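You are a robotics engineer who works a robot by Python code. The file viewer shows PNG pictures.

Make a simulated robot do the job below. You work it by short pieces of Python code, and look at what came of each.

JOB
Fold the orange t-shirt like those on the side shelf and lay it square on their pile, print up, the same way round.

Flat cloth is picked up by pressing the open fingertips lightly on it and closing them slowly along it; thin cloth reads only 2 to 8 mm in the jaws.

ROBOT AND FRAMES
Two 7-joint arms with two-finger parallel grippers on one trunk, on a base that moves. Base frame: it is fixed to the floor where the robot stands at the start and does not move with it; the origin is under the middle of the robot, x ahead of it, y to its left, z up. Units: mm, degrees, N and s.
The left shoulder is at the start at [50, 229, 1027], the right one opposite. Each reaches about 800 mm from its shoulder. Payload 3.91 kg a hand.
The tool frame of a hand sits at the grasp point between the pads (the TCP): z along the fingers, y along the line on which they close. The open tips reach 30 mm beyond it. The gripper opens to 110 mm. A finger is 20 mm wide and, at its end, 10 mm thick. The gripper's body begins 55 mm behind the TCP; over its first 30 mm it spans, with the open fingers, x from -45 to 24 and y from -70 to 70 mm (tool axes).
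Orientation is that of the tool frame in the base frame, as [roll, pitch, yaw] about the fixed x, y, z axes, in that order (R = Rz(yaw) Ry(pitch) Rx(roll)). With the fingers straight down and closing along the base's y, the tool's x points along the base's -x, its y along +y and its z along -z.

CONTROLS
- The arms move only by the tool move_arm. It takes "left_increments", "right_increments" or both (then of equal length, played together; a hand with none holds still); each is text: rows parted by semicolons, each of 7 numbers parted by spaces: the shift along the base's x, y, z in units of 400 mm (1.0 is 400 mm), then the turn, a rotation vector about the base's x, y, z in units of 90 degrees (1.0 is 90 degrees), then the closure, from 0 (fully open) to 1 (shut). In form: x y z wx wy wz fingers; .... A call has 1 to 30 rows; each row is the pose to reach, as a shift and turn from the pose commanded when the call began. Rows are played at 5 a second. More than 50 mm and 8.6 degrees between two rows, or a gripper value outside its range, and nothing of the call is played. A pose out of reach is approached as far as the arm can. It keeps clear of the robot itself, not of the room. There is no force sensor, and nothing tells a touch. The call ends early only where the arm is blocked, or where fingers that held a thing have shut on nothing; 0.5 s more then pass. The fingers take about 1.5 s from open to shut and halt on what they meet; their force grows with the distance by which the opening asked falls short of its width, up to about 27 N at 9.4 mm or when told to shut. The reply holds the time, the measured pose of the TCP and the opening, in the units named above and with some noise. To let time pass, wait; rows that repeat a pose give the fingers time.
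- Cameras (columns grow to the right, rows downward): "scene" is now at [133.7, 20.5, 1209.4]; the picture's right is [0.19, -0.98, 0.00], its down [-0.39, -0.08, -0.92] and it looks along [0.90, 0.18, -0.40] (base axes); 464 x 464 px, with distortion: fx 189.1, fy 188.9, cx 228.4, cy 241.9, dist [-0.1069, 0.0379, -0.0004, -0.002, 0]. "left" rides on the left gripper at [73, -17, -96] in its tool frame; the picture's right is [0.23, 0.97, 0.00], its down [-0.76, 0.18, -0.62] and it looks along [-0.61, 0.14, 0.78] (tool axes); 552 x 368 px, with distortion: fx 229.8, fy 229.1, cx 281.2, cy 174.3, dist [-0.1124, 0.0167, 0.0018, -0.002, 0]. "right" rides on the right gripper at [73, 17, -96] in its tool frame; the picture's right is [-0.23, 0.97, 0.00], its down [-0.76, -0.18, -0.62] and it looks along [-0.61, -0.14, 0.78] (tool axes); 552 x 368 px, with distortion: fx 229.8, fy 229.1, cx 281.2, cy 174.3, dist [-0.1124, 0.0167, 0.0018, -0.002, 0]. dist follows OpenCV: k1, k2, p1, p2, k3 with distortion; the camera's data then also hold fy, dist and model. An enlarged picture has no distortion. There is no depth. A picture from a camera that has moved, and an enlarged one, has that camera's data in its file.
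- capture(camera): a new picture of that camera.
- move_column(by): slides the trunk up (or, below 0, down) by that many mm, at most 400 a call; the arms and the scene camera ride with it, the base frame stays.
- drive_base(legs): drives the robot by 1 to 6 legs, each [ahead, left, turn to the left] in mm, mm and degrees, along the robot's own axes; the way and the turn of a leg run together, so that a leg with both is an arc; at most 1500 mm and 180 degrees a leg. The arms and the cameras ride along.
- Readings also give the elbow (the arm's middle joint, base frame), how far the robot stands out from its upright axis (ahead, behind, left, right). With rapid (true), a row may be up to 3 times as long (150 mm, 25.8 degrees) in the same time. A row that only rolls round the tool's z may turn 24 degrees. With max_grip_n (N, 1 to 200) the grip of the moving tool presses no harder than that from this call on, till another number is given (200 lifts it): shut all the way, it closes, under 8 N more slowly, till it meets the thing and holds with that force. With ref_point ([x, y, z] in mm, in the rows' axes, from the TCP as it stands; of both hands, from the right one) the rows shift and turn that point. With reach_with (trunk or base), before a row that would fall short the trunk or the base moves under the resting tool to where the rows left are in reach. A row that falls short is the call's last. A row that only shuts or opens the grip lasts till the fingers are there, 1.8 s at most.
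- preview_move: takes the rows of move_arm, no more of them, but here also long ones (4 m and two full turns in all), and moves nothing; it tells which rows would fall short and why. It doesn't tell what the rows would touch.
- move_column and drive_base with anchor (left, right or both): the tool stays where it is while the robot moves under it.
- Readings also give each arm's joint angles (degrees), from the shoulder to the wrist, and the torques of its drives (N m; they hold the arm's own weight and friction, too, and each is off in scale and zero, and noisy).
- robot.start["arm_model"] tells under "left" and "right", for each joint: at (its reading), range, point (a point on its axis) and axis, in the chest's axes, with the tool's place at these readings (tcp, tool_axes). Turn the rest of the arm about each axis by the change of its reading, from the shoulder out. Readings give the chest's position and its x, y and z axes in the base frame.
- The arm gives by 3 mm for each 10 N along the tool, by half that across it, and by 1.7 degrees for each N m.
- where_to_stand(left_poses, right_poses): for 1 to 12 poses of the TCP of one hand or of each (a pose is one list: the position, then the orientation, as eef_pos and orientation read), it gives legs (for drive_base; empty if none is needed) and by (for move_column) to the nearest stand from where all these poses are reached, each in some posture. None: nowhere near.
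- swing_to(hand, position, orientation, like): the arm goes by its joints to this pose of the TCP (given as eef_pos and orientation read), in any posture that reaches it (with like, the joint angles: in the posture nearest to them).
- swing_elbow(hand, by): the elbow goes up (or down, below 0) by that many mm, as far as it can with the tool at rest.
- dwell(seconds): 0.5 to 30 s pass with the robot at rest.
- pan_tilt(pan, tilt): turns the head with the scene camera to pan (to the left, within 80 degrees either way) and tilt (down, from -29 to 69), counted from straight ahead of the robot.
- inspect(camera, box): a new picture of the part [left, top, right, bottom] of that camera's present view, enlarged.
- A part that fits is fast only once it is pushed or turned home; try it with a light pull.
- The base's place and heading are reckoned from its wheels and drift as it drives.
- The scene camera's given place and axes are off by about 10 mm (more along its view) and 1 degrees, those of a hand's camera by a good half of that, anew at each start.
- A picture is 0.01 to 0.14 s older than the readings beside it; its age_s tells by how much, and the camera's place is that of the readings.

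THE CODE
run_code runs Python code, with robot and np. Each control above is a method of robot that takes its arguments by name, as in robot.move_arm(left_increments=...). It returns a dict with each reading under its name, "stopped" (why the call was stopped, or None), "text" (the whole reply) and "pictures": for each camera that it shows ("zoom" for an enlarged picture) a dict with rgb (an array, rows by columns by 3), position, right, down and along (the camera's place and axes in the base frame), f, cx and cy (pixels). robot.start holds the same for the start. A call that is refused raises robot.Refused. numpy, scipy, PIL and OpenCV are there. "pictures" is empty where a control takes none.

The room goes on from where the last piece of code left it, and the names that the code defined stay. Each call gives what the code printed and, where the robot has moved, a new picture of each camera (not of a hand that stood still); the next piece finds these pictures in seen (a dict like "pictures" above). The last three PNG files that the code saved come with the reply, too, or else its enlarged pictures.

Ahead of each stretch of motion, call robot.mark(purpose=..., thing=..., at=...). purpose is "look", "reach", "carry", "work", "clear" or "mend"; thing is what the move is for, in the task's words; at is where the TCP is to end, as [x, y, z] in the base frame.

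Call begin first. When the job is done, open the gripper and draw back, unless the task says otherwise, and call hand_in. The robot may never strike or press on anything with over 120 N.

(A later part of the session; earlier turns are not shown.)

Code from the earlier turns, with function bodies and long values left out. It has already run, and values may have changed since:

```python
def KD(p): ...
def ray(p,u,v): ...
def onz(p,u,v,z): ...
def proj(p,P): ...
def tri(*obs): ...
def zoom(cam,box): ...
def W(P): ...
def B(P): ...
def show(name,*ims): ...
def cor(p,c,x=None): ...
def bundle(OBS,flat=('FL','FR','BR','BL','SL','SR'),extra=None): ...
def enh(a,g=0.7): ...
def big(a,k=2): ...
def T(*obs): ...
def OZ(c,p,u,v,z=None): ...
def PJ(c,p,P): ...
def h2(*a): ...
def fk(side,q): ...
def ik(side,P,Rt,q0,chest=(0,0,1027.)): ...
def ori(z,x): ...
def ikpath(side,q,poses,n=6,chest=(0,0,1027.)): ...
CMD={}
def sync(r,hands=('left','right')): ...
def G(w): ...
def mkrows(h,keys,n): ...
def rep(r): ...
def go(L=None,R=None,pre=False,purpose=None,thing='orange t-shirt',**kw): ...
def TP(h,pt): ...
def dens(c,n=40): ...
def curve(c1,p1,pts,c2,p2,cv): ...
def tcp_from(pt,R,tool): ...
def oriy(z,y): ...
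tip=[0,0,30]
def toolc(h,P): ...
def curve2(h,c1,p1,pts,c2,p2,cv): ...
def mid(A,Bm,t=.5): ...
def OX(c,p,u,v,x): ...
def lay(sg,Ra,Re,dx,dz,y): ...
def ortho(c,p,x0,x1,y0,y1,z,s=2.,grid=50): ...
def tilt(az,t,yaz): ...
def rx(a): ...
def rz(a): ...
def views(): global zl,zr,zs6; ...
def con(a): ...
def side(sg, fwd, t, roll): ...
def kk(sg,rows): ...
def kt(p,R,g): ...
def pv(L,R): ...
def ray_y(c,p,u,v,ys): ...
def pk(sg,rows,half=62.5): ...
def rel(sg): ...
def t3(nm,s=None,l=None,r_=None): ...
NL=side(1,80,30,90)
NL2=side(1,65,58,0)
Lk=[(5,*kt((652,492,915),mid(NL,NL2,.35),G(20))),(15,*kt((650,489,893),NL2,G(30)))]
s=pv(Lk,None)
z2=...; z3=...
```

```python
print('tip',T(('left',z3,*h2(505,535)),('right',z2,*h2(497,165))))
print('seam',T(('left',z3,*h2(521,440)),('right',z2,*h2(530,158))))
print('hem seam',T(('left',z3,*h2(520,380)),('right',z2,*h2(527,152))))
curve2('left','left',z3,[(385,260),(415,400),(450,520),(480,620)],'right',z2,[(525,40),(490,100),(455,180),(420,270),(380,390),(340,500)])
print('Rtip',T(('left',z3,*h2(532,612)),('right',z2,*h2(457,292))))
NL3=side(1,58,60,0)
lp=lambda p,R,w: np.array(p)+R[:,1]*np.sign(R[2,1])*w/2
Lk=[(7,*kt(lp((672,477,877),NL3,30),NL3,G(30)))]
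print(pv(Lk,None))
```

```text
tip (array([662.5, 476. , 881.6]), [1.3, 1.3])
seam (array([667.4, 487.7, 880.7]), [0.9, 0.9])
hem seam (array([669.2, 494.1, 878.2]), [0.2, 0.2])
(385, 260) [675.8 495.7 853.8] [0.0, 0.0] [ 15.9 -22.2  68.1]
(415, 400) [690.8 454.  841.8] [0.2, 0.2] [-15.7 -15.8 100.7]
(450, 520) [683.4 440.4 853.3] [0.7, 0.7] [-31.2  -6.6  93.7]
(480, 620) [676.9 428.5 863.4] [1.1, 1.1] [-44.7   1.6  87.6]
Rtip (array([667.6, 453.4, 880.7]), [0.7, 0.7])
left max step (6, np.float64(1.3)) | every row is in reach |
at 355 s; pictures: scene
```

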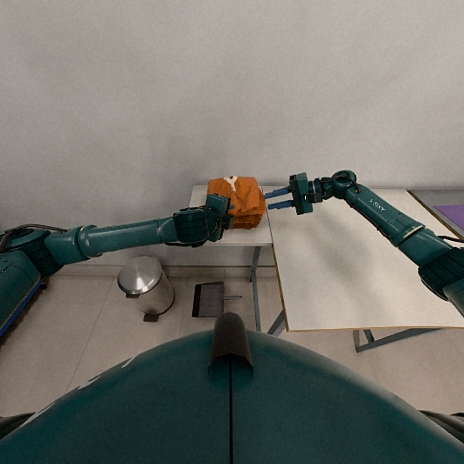

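```python
P0=(675,473.5,875)
Lk=[(3,*kt(lp((657,484,876),NL3,30),NL3,G(30))),(8,*kt(lp(P0,NL3,30),NL3,G(30))),(14,*kt(lp((675,473.5,877),NL3,3),NL3,1.)),(16,*kt(lp((675,473.5,877),NL3,3),NL3,1.)),(21,*kt((672,488,892),NL3,1.))]
s=pv(Lk,None); print(s)
if 'every row' in s:
    r=go(Lk,None,purpose='mend')
    z3=zoom('left',[170,30,410,190]); z2=zoom('right',[200,0,380,120])
    show('a',big(enh(z3['rgb']))); show('b',big(enh(z2['rgb'])))
```

```text
left max step (6, np.float64(3.2)) | every row is in reach | 
left [650.2 502.  906.2] err [ 0.2  0.3 -0.8] 0.1deg w 2.4 q [60, 31, -77, 104, -160, 49, 144] elb [391. 865. 993.]
right [687.7 347.4 918.7] err [ 0.6 -1.   0.5] 0.2deg w 27.6 q [58, 39, -57, 70, -58, 59, -151] elb [ 365.   82. 1002.]
t 360.3 stopped None chest [  98.5  493.8 1126.7]
at 360 s; pictures: scene, left, a.png, b.png
```

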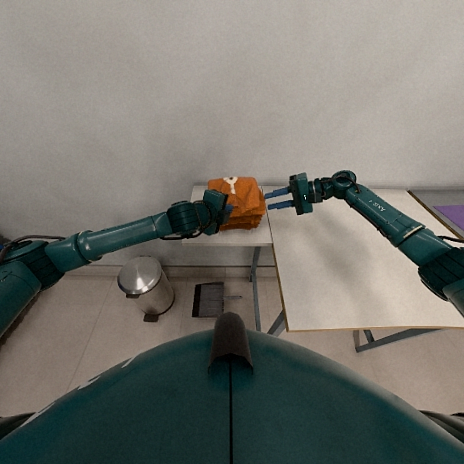

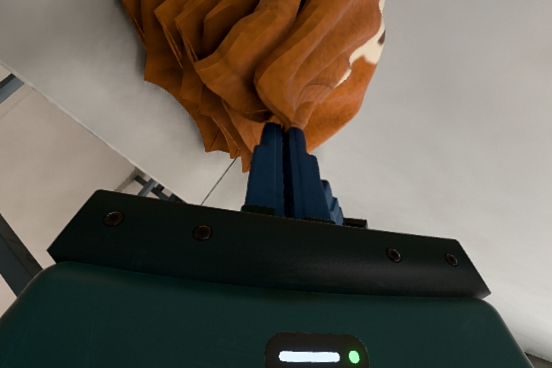

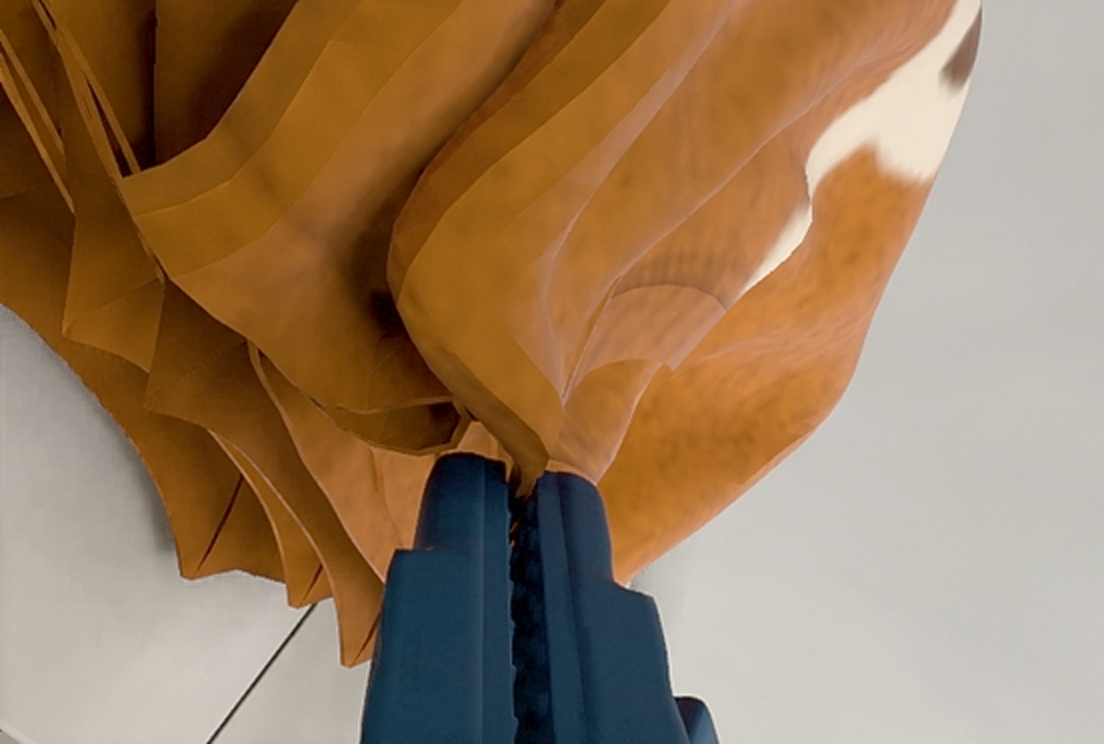

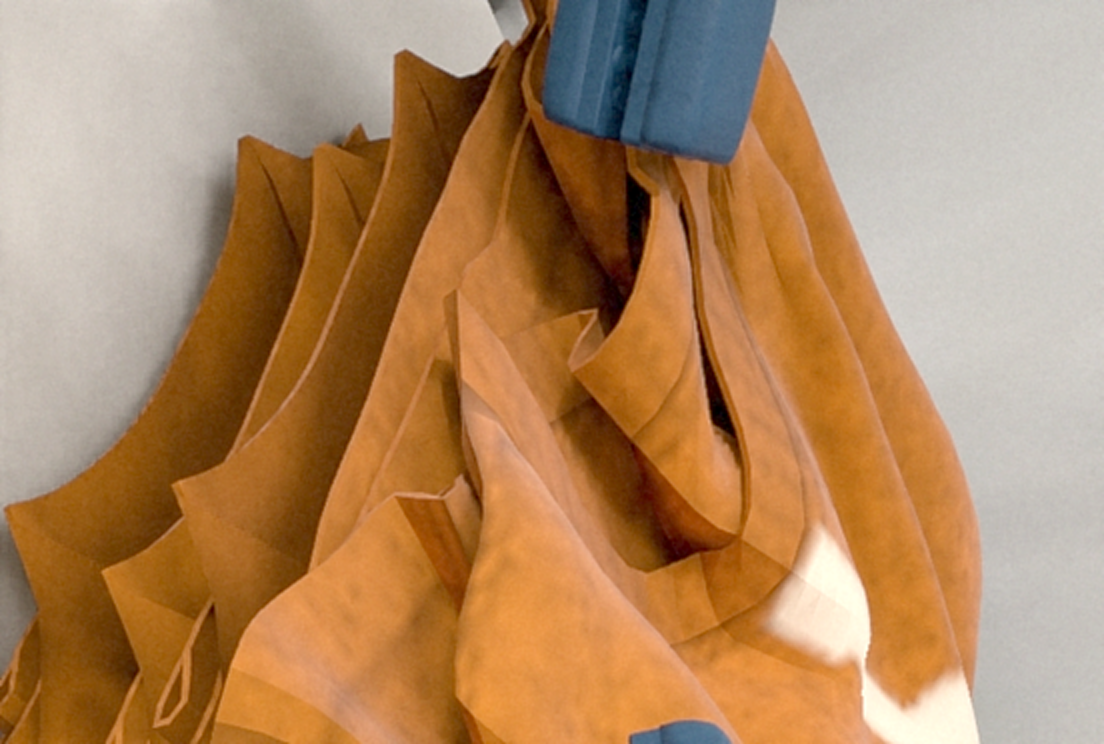

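```python
NL4=side(1,52,60,0); NR=side(-1,50,60,180)
Lk=[(8,*kt((664,512,890),NL4,None))]
Rk=[(5,*kt((655,365,908),mid(CMD['right'][1],NR,.35),G(28))),(14,*kt(lp((652,429,877),NR,28),NR,G(28)))]
s=pv(Lk,Rk); print(s)
if 'every row' in s:
    r=go(Lk,Rk,purpose='mend')
    z3=zoom('left',[170,30,410,190]); z2=zoom('right',[160,30,400,190]); zc=zoom('scene',[200,170,275,235])
    show('a',big(enh(zc['rgb'])),enh(z3['rgb'])); show('b',big(enh(z2['rgb'])))
```

```text
left max step (4, np.float64(1.0)) | right max step (12, np.float64(3.0)) | every row is in reach | 
left [643.8 528.2 904.6] err [ 0.2  0.2 -0.4] 0.3deg w 2.4 q [62, 38, -80, 106, -153, 40, 139] elb [ 378.  898. 1010.]
right [637.3 416.3 905.5] err [-0.2 -0.5  1.4] 0.3deg w 27.6 q [53, 44, -67, 109, -143, 38, -59] elb [341.  64. 989.]
t 363.5 stopped None chest [  98.6  493.8 1126.2]
at 364 s; pictures: scene, right, left, a.png, b.png
```

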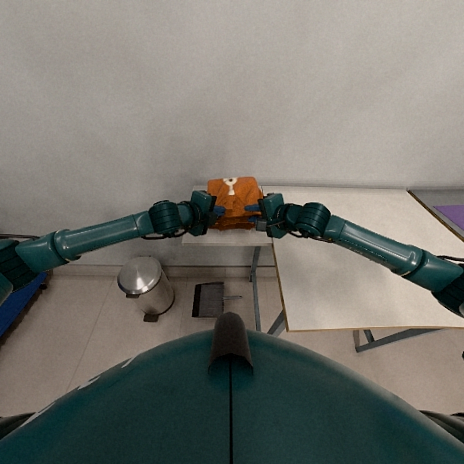

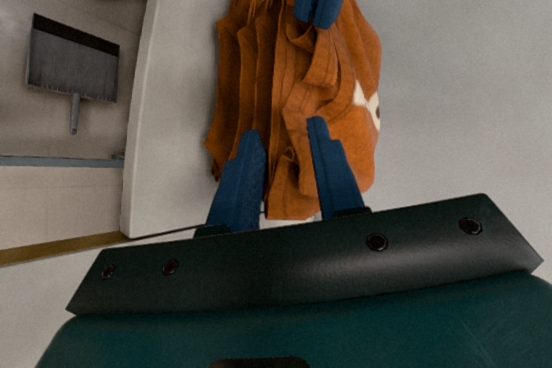

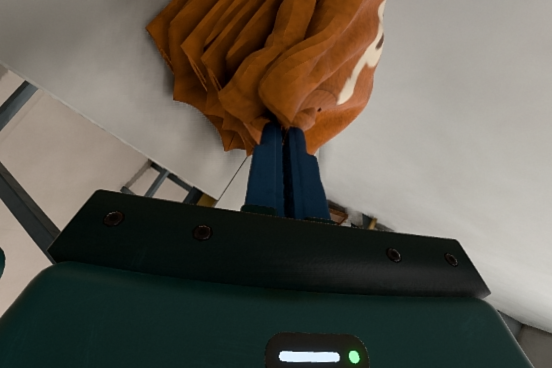

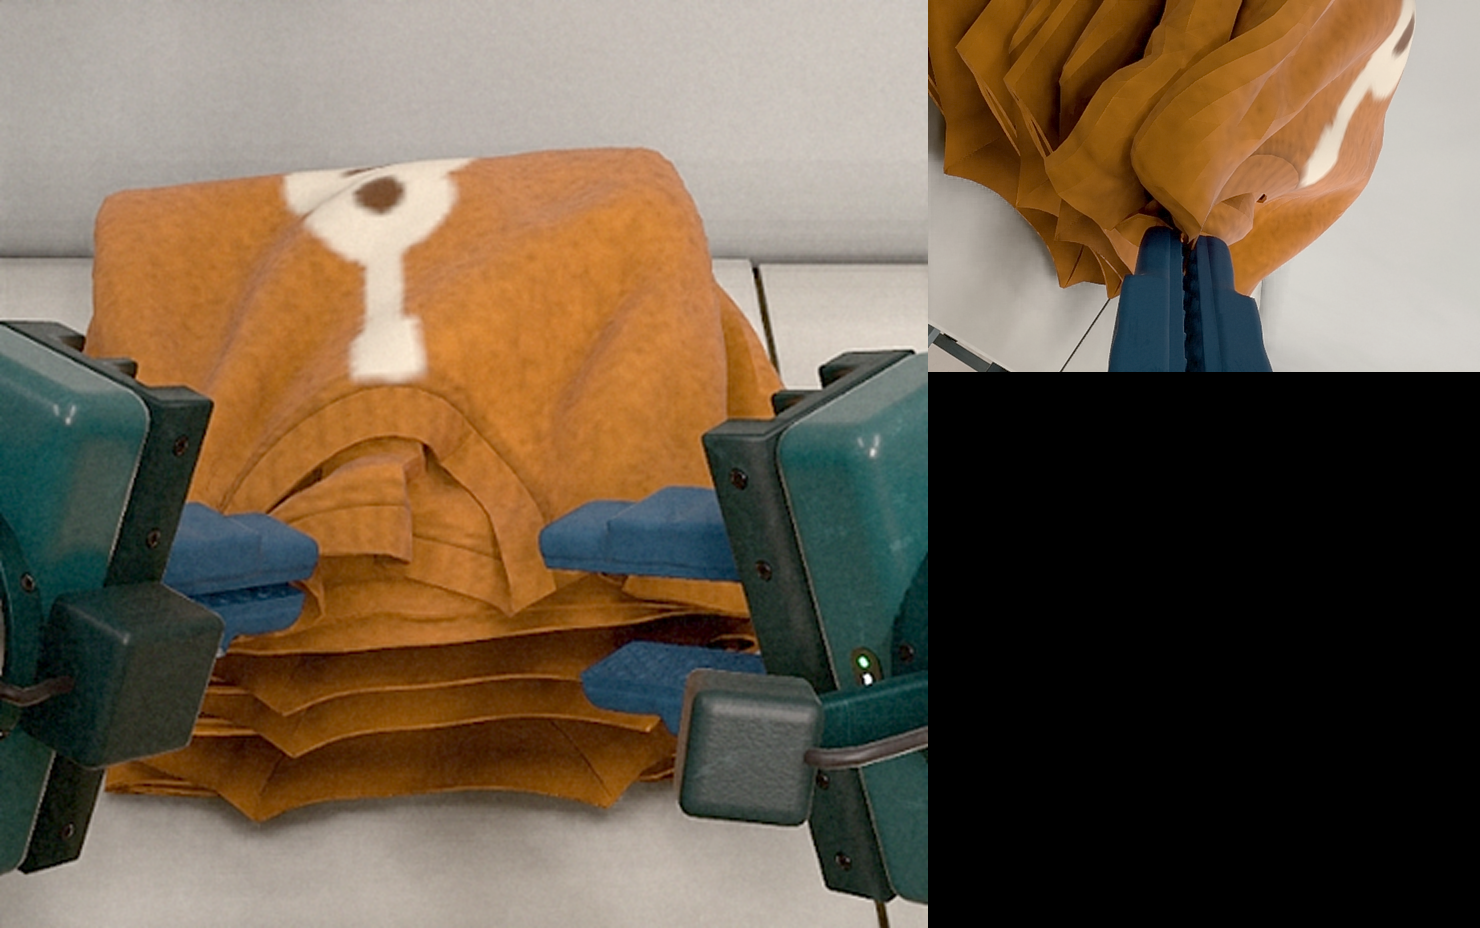

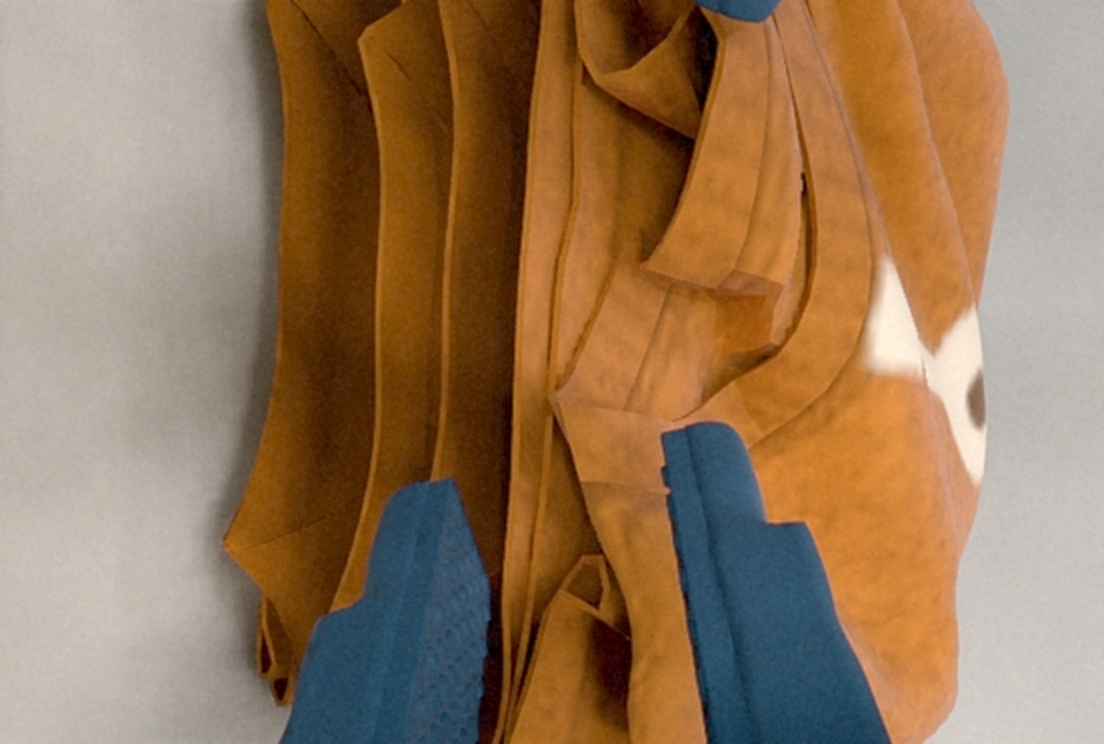

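```python
X,e=T(('scene',zc,*h2(512,615)),('right',z2,*h2(552,398))); print(X,e)
print(T(('scene',zc,*h2(555,585)),('right',z2,*h2(580,482))))
P0=(X[0]+12,X[1]-1,X[2]-6.5); print(P0)
Lq=[(3,*kt(lp((P0[0]-16,P0[1]-13,P0[2]),NR,28),NR,G(28))),(8,*kt(lp(P0,NR,28),NR,G(28))),(14,*kt(lp((P0[0],P0[1],P0[2]+2),NR,3),NR,1.)),(16,*kt(lp((P0[0],P0[1],P0[2]+2),NR,3),NR,1.)),(21,*kt((P0[0]-4,P0[1]-12,891),NR,1.))]
s=pv(None,Lq); print(s)
if 'every row' in s and e[0]<4 and abs(X[2]-878)<8:
    r=go(None,Lq,purpose='mend')
    z2=zoom('right',[160,30,400,190]); zc=zoom('scene',[200,170,275,235])
    show('a',big(enh(zc['rgb'])),enh(z2['rgb']))
```

```text
[665.8 451.9 876.3] [2.0, 2.0]
(array([673.5, 440.3, 879.2]), [1.7, 1.7])
(np.float64(677.7975578707218), np.float64(450.8750749624685), np.float64(869.8039021057367))
right max step (6, np.float64(0.0)) | every row is in reach | 
left [643.7 528.1 904.7] err [ 0.2  0.1 -0.3] 0.3deg w 2.4 q [62, 38, -80, 106, -153, 40, 139] elb [ 378.  898. 1010.]
right [653.9 421.1 906.9] err [-0.  -1.1  0.9] 0.1deg w 0.0 q [54, 41, -68, 105, -141, 38, -61] elb [351.  73. 990.]
t 368.9 stopped None chest [  98.5  493.8 1126.2]
at 370 s; pictures: scene, right, a.png
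```

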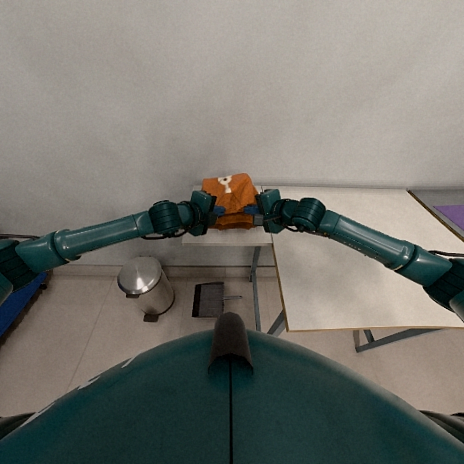

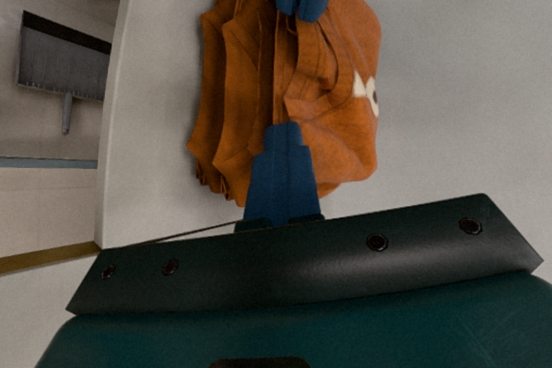

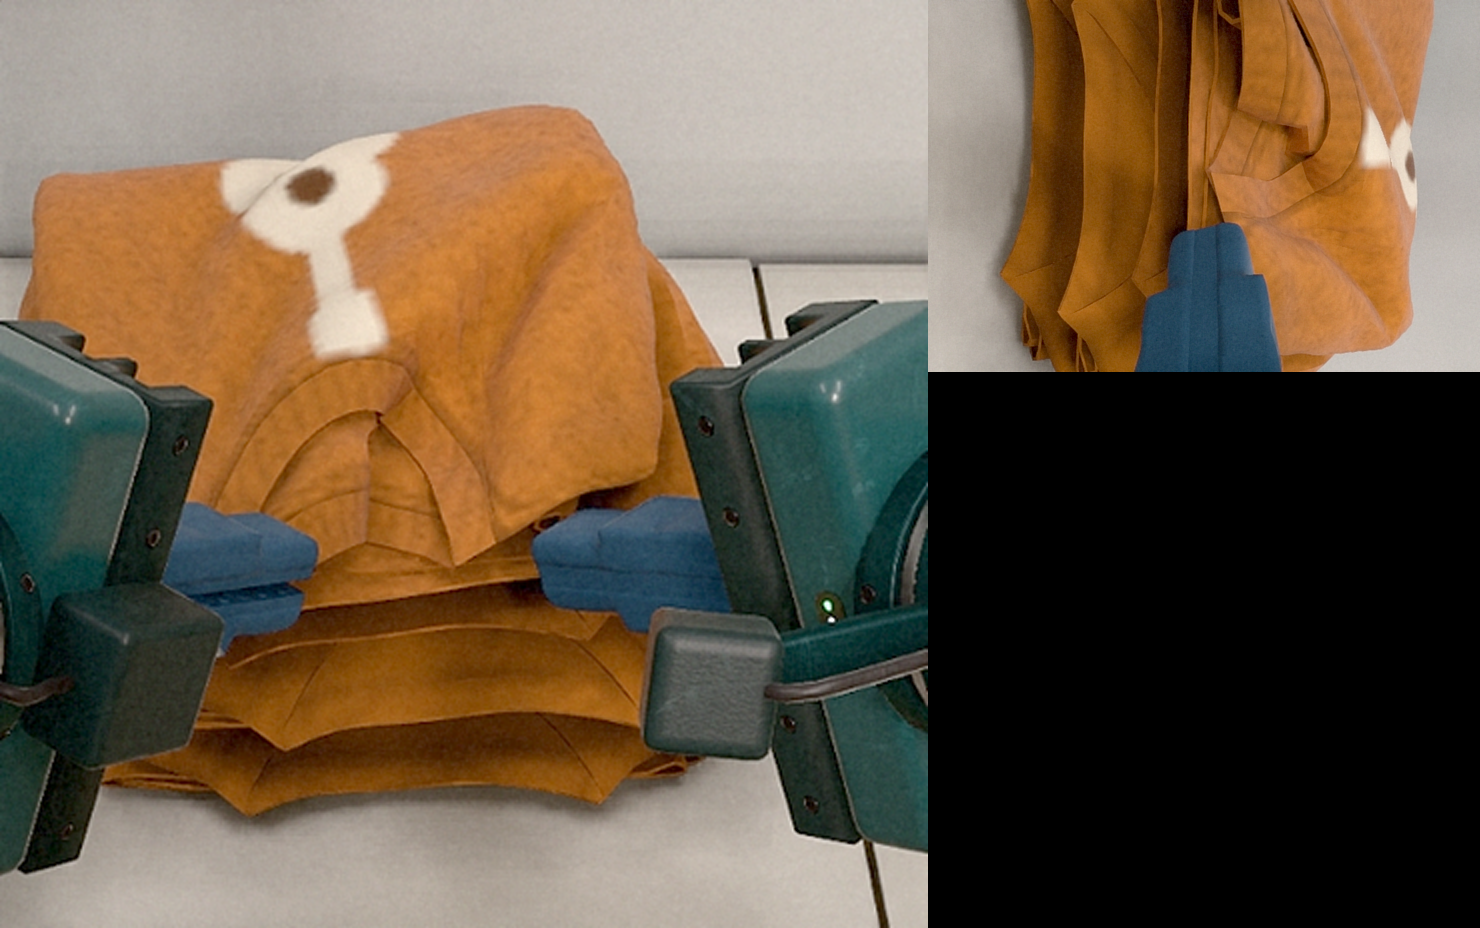

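```python
z2=zoom('right',[160,0,400,220]); z3=zoom('left',[130,0,400,190])
show('a',big(enh(z2['rgb']))); show('b',big(enh(z3['rgb'])))
for nm,(u,v),z in [('top L',(235,667),853),('top R',(595,640),852),('mid L',(287,750),831),('bot L',(248,815),808),('bot R',(600,803),806)]:
    print(nm,OZ('scene',zc,*h2(u,v),z).round(0))
```

```text
top L [668. 526. 853.]
top R [680. 428. 852.]
mid L [659. 512. 831.]
bot L [656. 524. 808.]
bot R [663. 424. 806.]
at 373 s; pictures: a.png, b.png
```

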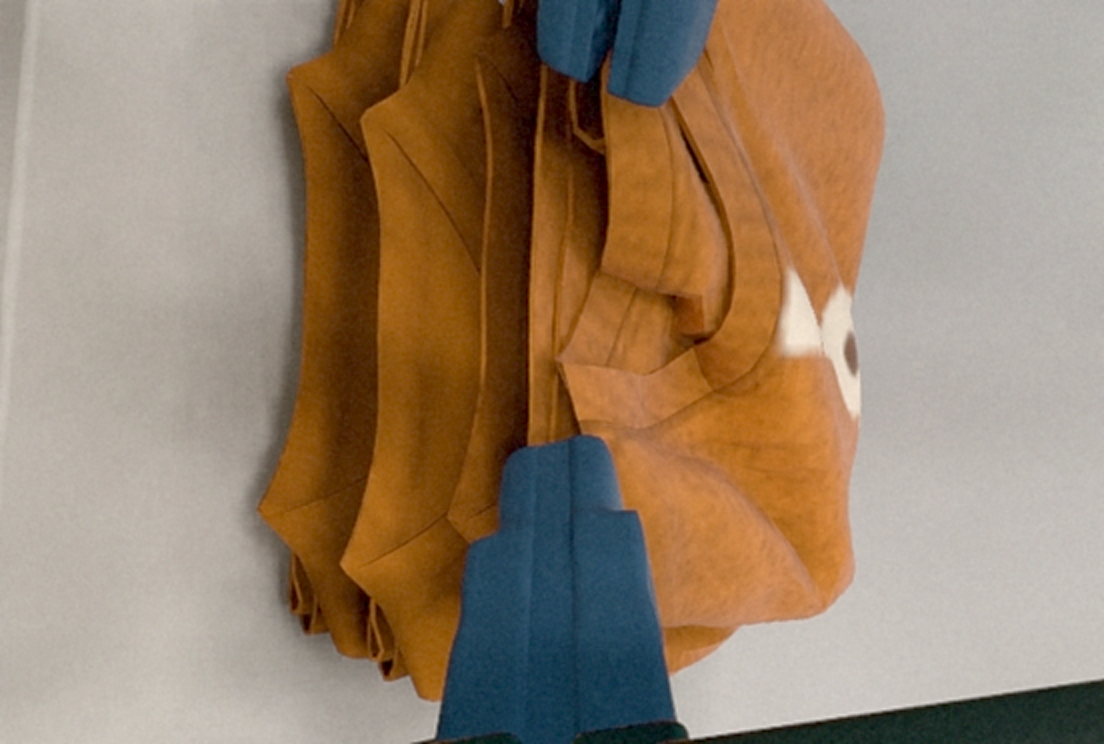

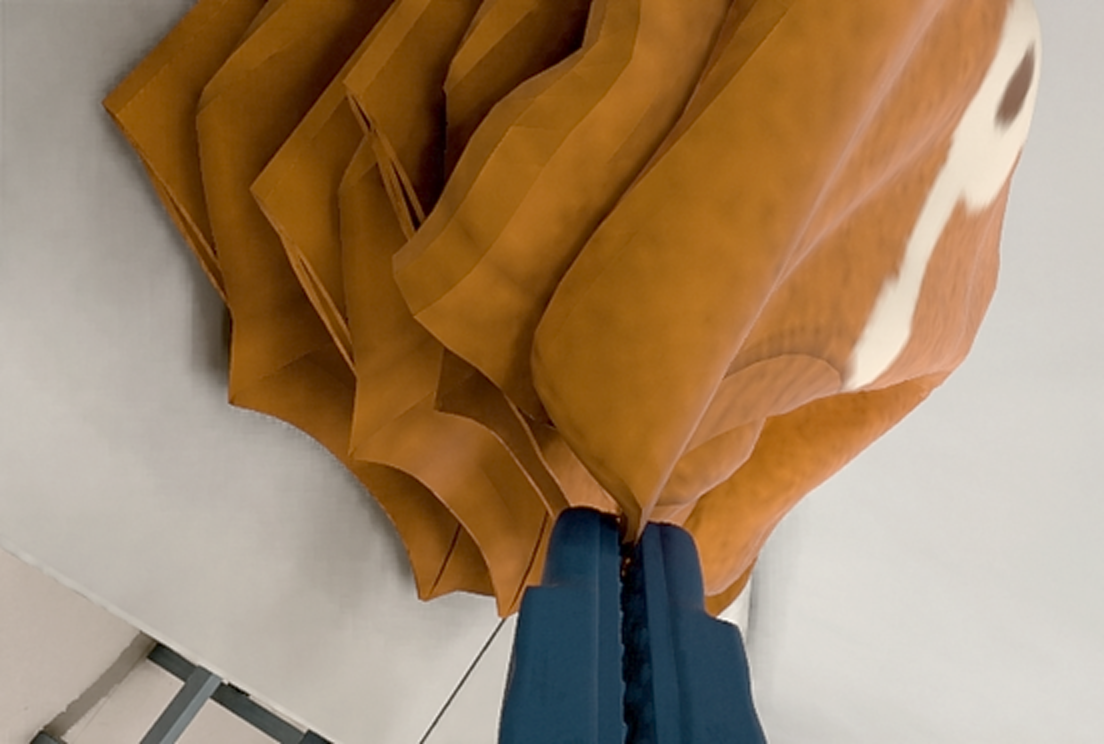

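```python
print('tip',T(('scene',zc,*h2(455,566)),('right',z2,*h2(557,360))))
print('rib out',T(('scene',zc,*h2(496,540)),('right',z2,*h2(580,425))))
print('pleat',T(('scene',zc,*h2(365,543)),('right',z2,*h2(601,272))))
print('top R',T(('scene',zc,*h2(595,640)),('right',z2,*h2(450,515))))
print('mid L',T(('scene',zc,*h2(287,750)),('right',z2,*h2(362,115)),('left',z3,*h2(352,456))))
print('mid R',T(('right',z2,*h2(342,565)),('left',z3,*h2(502,617))))
print('top L',T(('scene',zc,*h2(235,667)),('right',z2,*h2(478,62)),('left',z3,*h2(437,408))))
print('shR',[OZ('scene',zc,*h2(u,v),889).round(0).tolist() for u,v in [(530,522),(575,495),(650,478)]])
for u,v in [(558,280),(565,330)]:
    pass
print('hem edge',[OZ('scene',zc,*h2(u,v),867).round(0).tolist() for u,v in [(400,600),(460,590),(520,578)]])
print(TP('right',tip),TP('left',tip))
```

```text
tip (array([685.2, 466.6, 875.8]), [1.6, 1.6])
rib out (array([692.8, 454.8, 878.8]), [2.3, 2.3])
pleat (array([695.9, 490. , 876.2]), [2.8, 2.8])
top R (array([668.2, 429.7, 865.2]), [1.7, 1.7])
mid L (array([661.3, 512.5, 831.7]), [2.3, 2.6, 0.3])
mid R (array([670.2, 414.2, 833.1]), [0.7, 0.7])
top L (array([672.6, 526.2, 852.1]), [2.2, 3.2, 1.0])
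shR [[685.0, 448.0, 889.0], [696.0, 436.0, 889.0], [703.0, 415.0, 889.0]]
hem edge [[679.0, 482.0, 867.0], [683.0, 466.0, 867.0], [688.0, 449.0, 867.0]]
[673.8 437.7 891.9] [664.2 512.1 889.8]
at 373 s; pictures: none, as the robot has not moved
```

```python
NR2=side(-1,52,47,180)
Rk=[(3,*kt(lp((668,436,882),NR2,16),mid(NR,NR2,.6),G(16))),(6,*kt(lp((677,442,876),NR2,26),NR2,G(26))),(12,*kt(lp((699,459,875.3),NR2,26),NR2,G(26)))]
_,p_,R,_=Rk[-1]; print([(p_+R@np.array(q)).round(1).tolist() for q in [(10,23,30),(10,-23,30),(-10,-23,30),(0,-33,0),(0,33,0)]])
s=pv(None,Rk); print(s)
if 'every row' in s:
    r=go(None,Rk,purpose='mend')
    z2=zoom('right',[180,50,380,184]); zc=zoom('scene',[200,170,275,235])
    show('a',big(enh(zc['rgb']))); show('b',big(enh(z2['rgb'])))
```

```text
[[712.2, 482.0, 901.6], [687.5, 462.7, 868.0], [699.8, 446.9, 868.0], [671.0, 437.1, 881.1], [706.4, 464.8, 929.4]]
right max step (6, np.float64(3.0)) | every row is in reach | 
left [643.8 528.2 904.6] err [ 0.3  0.2 -0.4] 0.3deg w 2.4 q [62, 38, -80, 106, -153, 40, 139] elb [ 378.  898. 1010.]
right [689.3 450.4 906.1] err [ 0.6 -0.6  0.8] 0.2deg w 25.8 q [65, 30, -72, 92, -129, 51, -65] elb [ 402.  123. 1016.]
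t 375.9 stopped None chest [  98.7  493.6 1126. ]
at 377 s; pictures: scene, right, a.png, b.png
```

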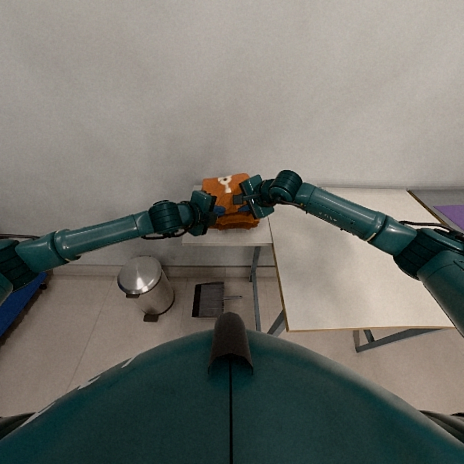

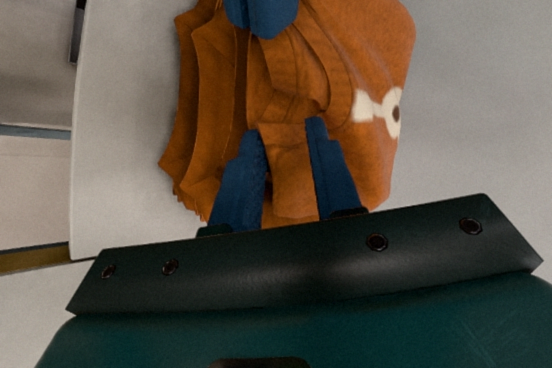

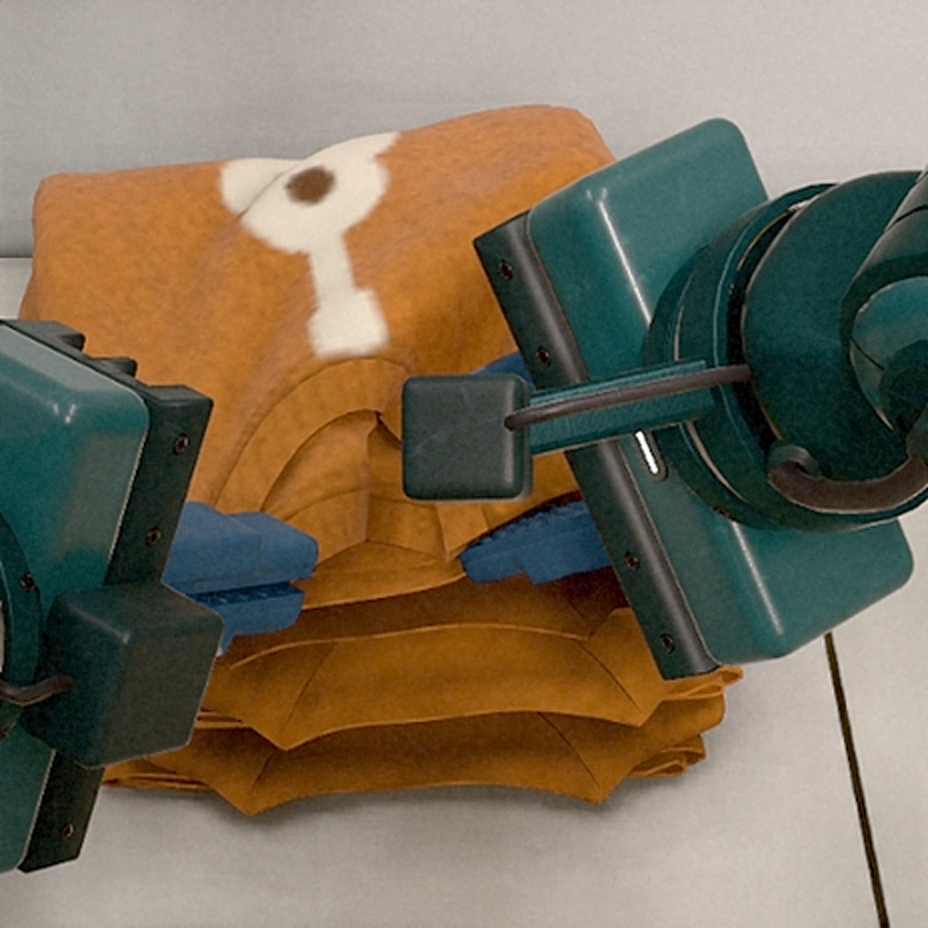

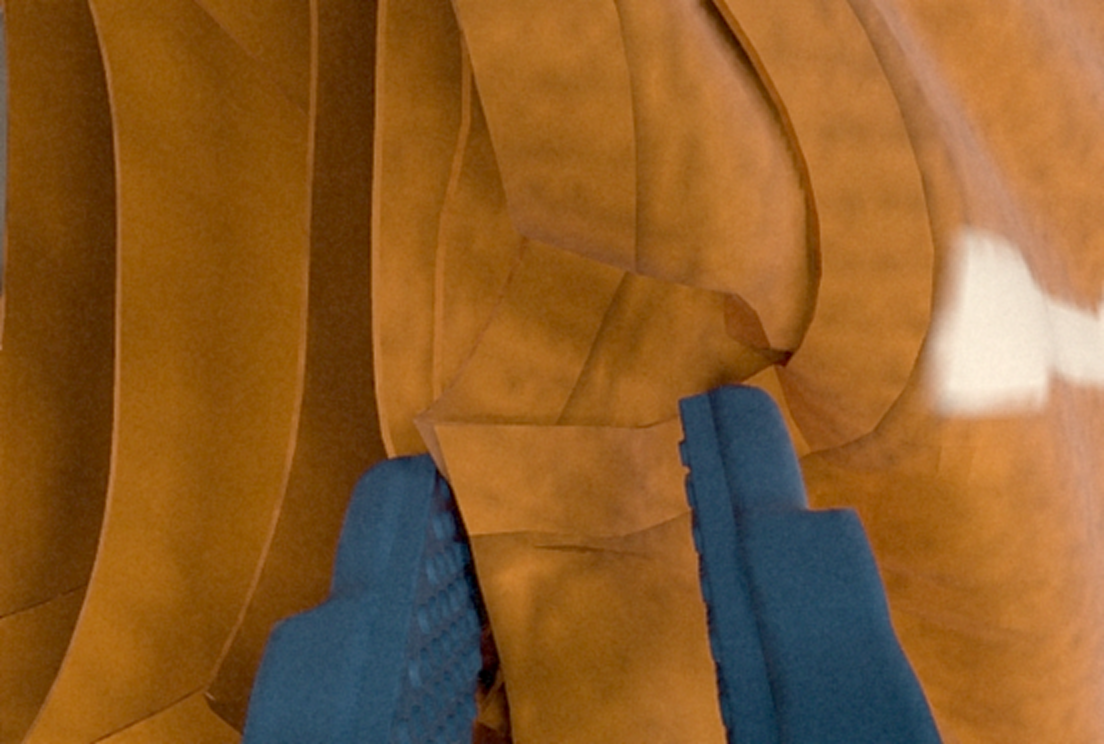

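```python
Rk=[(4,*kt(lp((708,464,877.5),NR2,26),NR2,G(26))),(10,*kt(lp((709,464,880),NR2,3),NR2,1.)),(12,*kt(lp((709,464,880),NR2,3),NR2,1.)),(17,*kt((700,450,892),NR2,1.))]
r=go(None,Rk,purpose='mend')
z2=zoom('right',[160,30,400,190]); zc=zoom('scene',[200,170,275,235])
show('a',big(enh(zc['rgb']))); show('b',big(enh(z2['rgb'])))
```

```text
left [643.8 528.1 904.7] err [ 0.3  0.1 -0.3] 0.2deg w 2.4 q [62, 38, -80, 106, -153, 40, 139] elb [ 378.  898. 1010.]
right [683.3 435.5 913.4] err [ 0.6 -1.   0.9] 0.2deg w 2.8 q [65, 33, -72, 95, -128, 52, -65] elb [ 395.  109. 1019.]
t 381.3 stopped None chest [  98.7  493.5 1126. ]
at 382 s; pictures: scene, right, a.png, b.png
```

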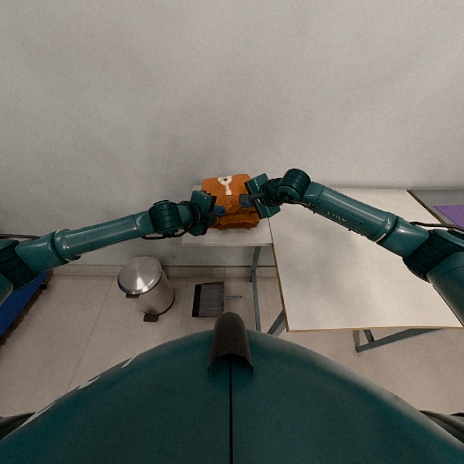

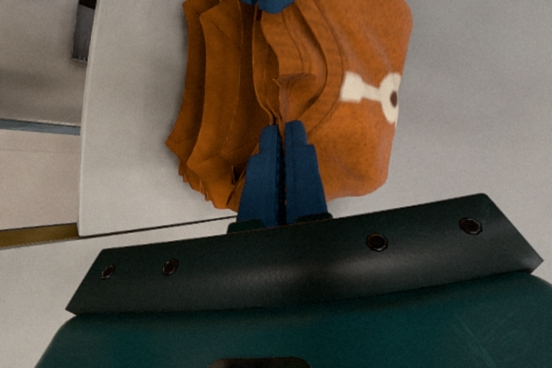

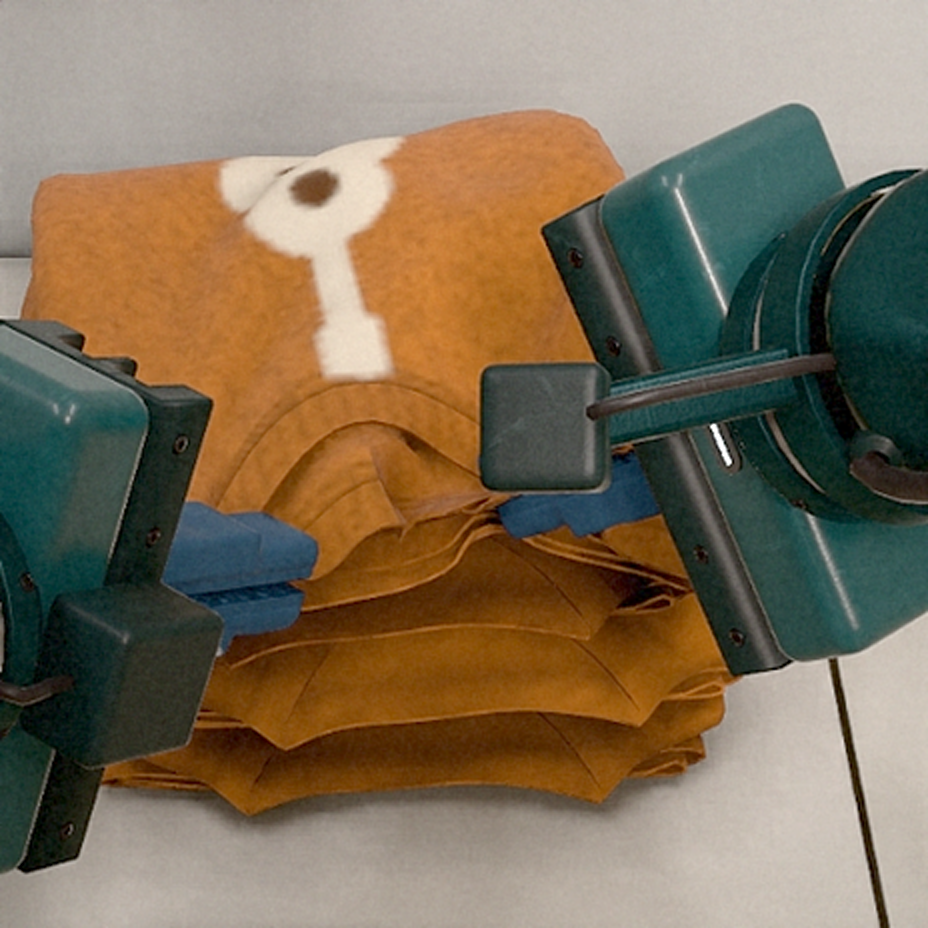

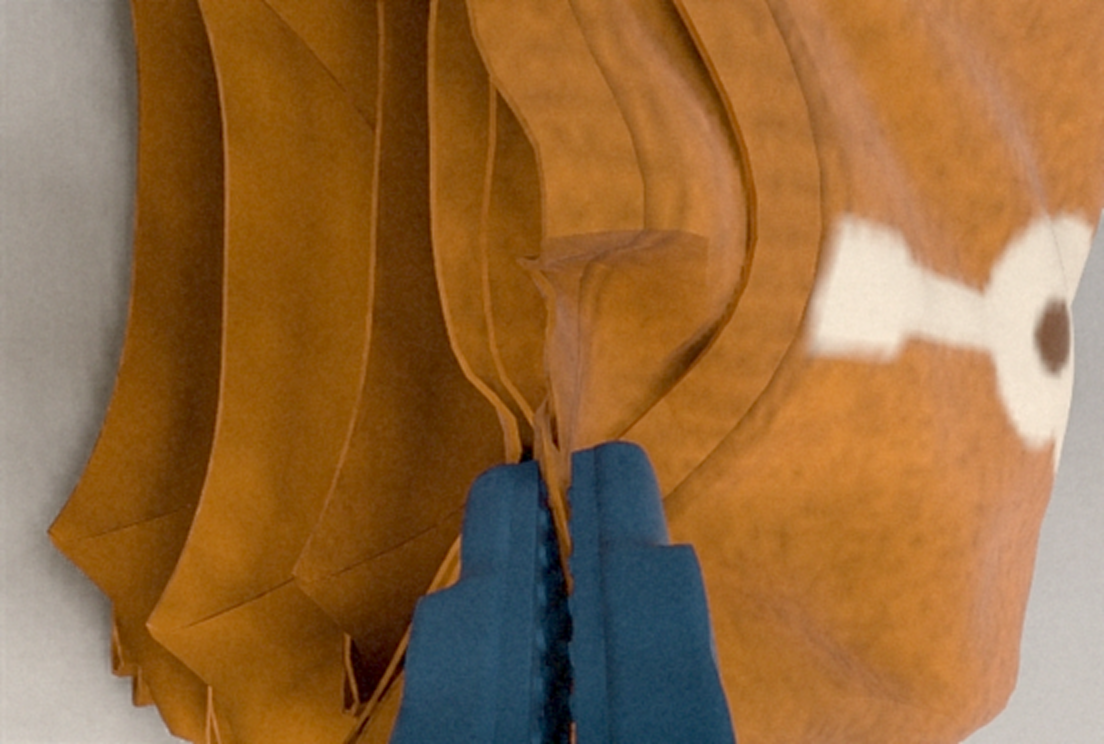

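```python
za=zoom('right',[250,100,310,140]); zb=zoom('scene',[230,197,256,221])
show('a',big(enh(za['rgb'])),enh(zb['rgb']))
```

```text
at 385 s; pictures: a.png
```

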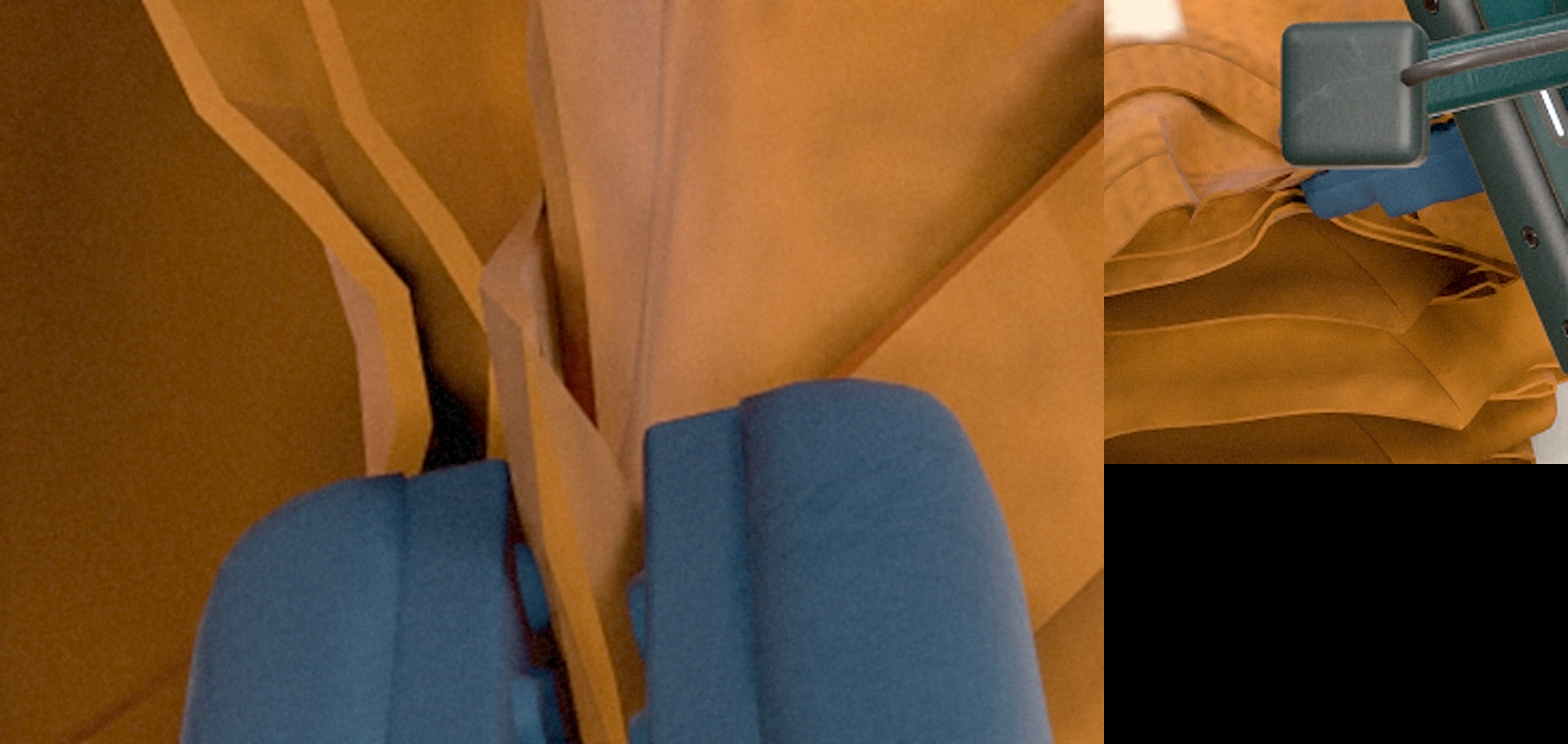

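```python
NR3=side(-1,46,60,180)
Lk=[(4,*kt((666,517,892),NL4,None)),(10,*kt((668,523,888),NL4,None))]
Rk=[(4,*kt((686,441,893),mid(NR2,NR3,.5),None)),(10,*kt((682,423,889),NR3,None))]
s=pv(Lk,Rk); print(s)
if 'every row' in s:
    r=go(Lk,Rk,purpose='mend')
    z2=zoom('right',[160,0,430,200]); z3=zoom('left',[130,0,400,200]); zc=zoom('scene',[192,165,272,235])
    show('a',big(enh(zc['rgb']))); show('b',enh(z3['rgb']),enh(z2['rgb']))
```

```text
left max step (2, np.float64(0.0)) | right max step (6, np.float64(2.1)) | every row is in reach | 
left [647.8 538.7 902.8] err [ 0.2 -0.3 -0.2] 0.3deg w 2.4 q [62, 40, -79, 106, -152, 38, 137] elb [ 375.  905. 1012.]
right [663.2 404.3 905.1] err [-0.1 -0.7  1.1] 0.3deg w 2.8 q [58, 44, -70, 101, -128, 32, -73] elb [ 349.   61. 1005.]
t 390.5 stopped None chest [  98.7  493.5 1126. ]
at 391 s; pictures: scene, right, left, a.png, b.png
```

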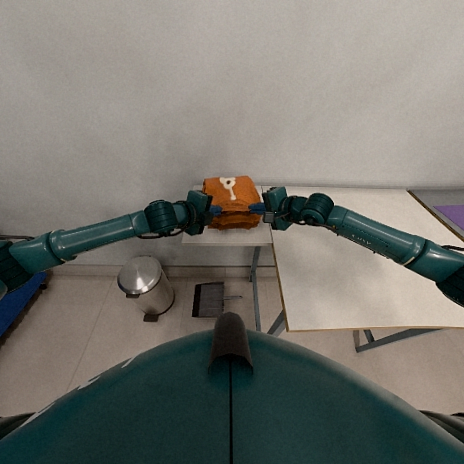

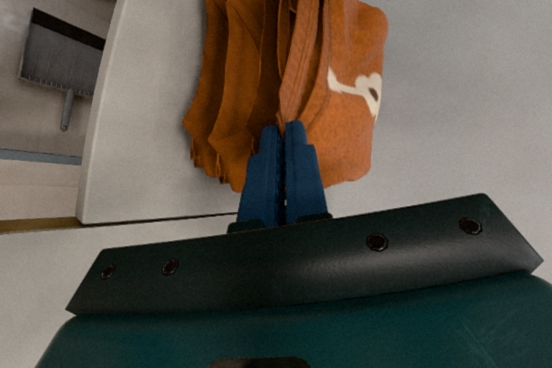

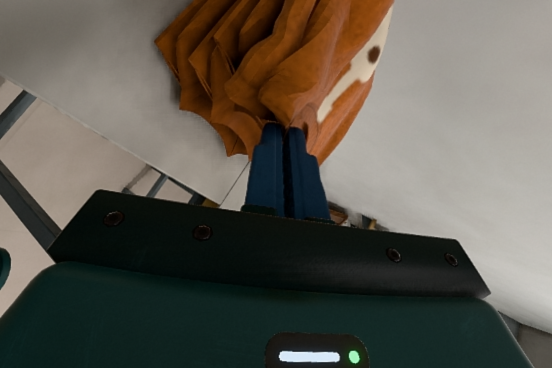

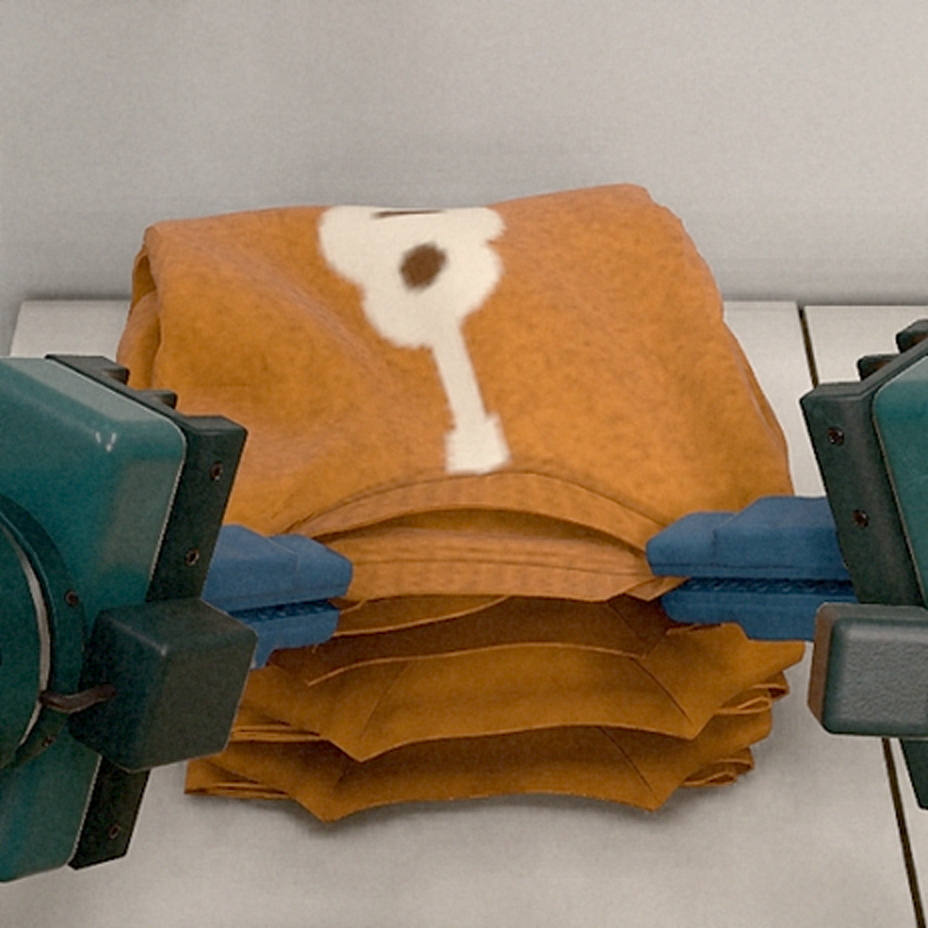

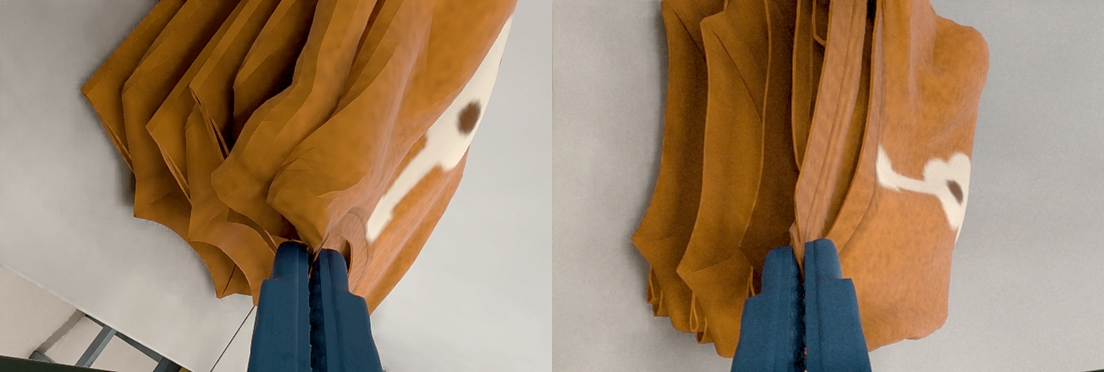

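```python
Lk=[(2,*kt((668,520,884),NL4,None)),(5,*kt((670,519,888),NL4,G(16))),(6,*kt((669,520,888),NL4,G(16))),(11,*kt((640,541,891),NL4,G(16))),(18,*kt((625,630,905),side(1,45,50,0),G(16)))]
Rk=[(2,*kt((683,427,886),NR3,None)),(5,*kt((685,428,890),NR3,G(16))),(6,*kt((684,427,890),NR3,G(16))),(11,*kt((655,403,893),NR3,G(16))),(18,*kt((635,320,905),side(-1,35,50,180),G(16)))]
s=pv(Lk,Rk); print(s)
if 'every row' in s:
    r=go(Lk,Rk,purpose='mend')
    z2=zoom('right',[130,0,430,200]); z3=zoom('left',[130,0,430,200]); zc=zoom('scene',[192,165,272,235])
    show('a',big(enh(zc['rgb'])),ortho('scene',zc,600,960,350,650,885,s=2.4)); show('b',big(enh(z3['rgb']))); show('c',big(enh(z2['rgb'])))
```

```text
left max step (17, np.float64(2.5)) | right max step (16, np.float64(3.0)) | every row is in reach | 
left [609.2 646.4 924.6] err [0.4 0.2 0.3] 0.2deg w 16.0 q [77, 60, -90, 114, -113, 34, 107] elb [ 318.  981. 1088.]
right [622.5 300.5 924.9] err [ 0.6 -0.6  0.6] 0.3deg w 15.8 q [64, 61, -72, 104, -85, 41, -113] elb [ 298.    1. 1060.]
t 394.8 stopped None chest [  98.7  493.5 1126.4]
at 395 s; pictures: scene, right, left, a.png, b.png, c.png
```

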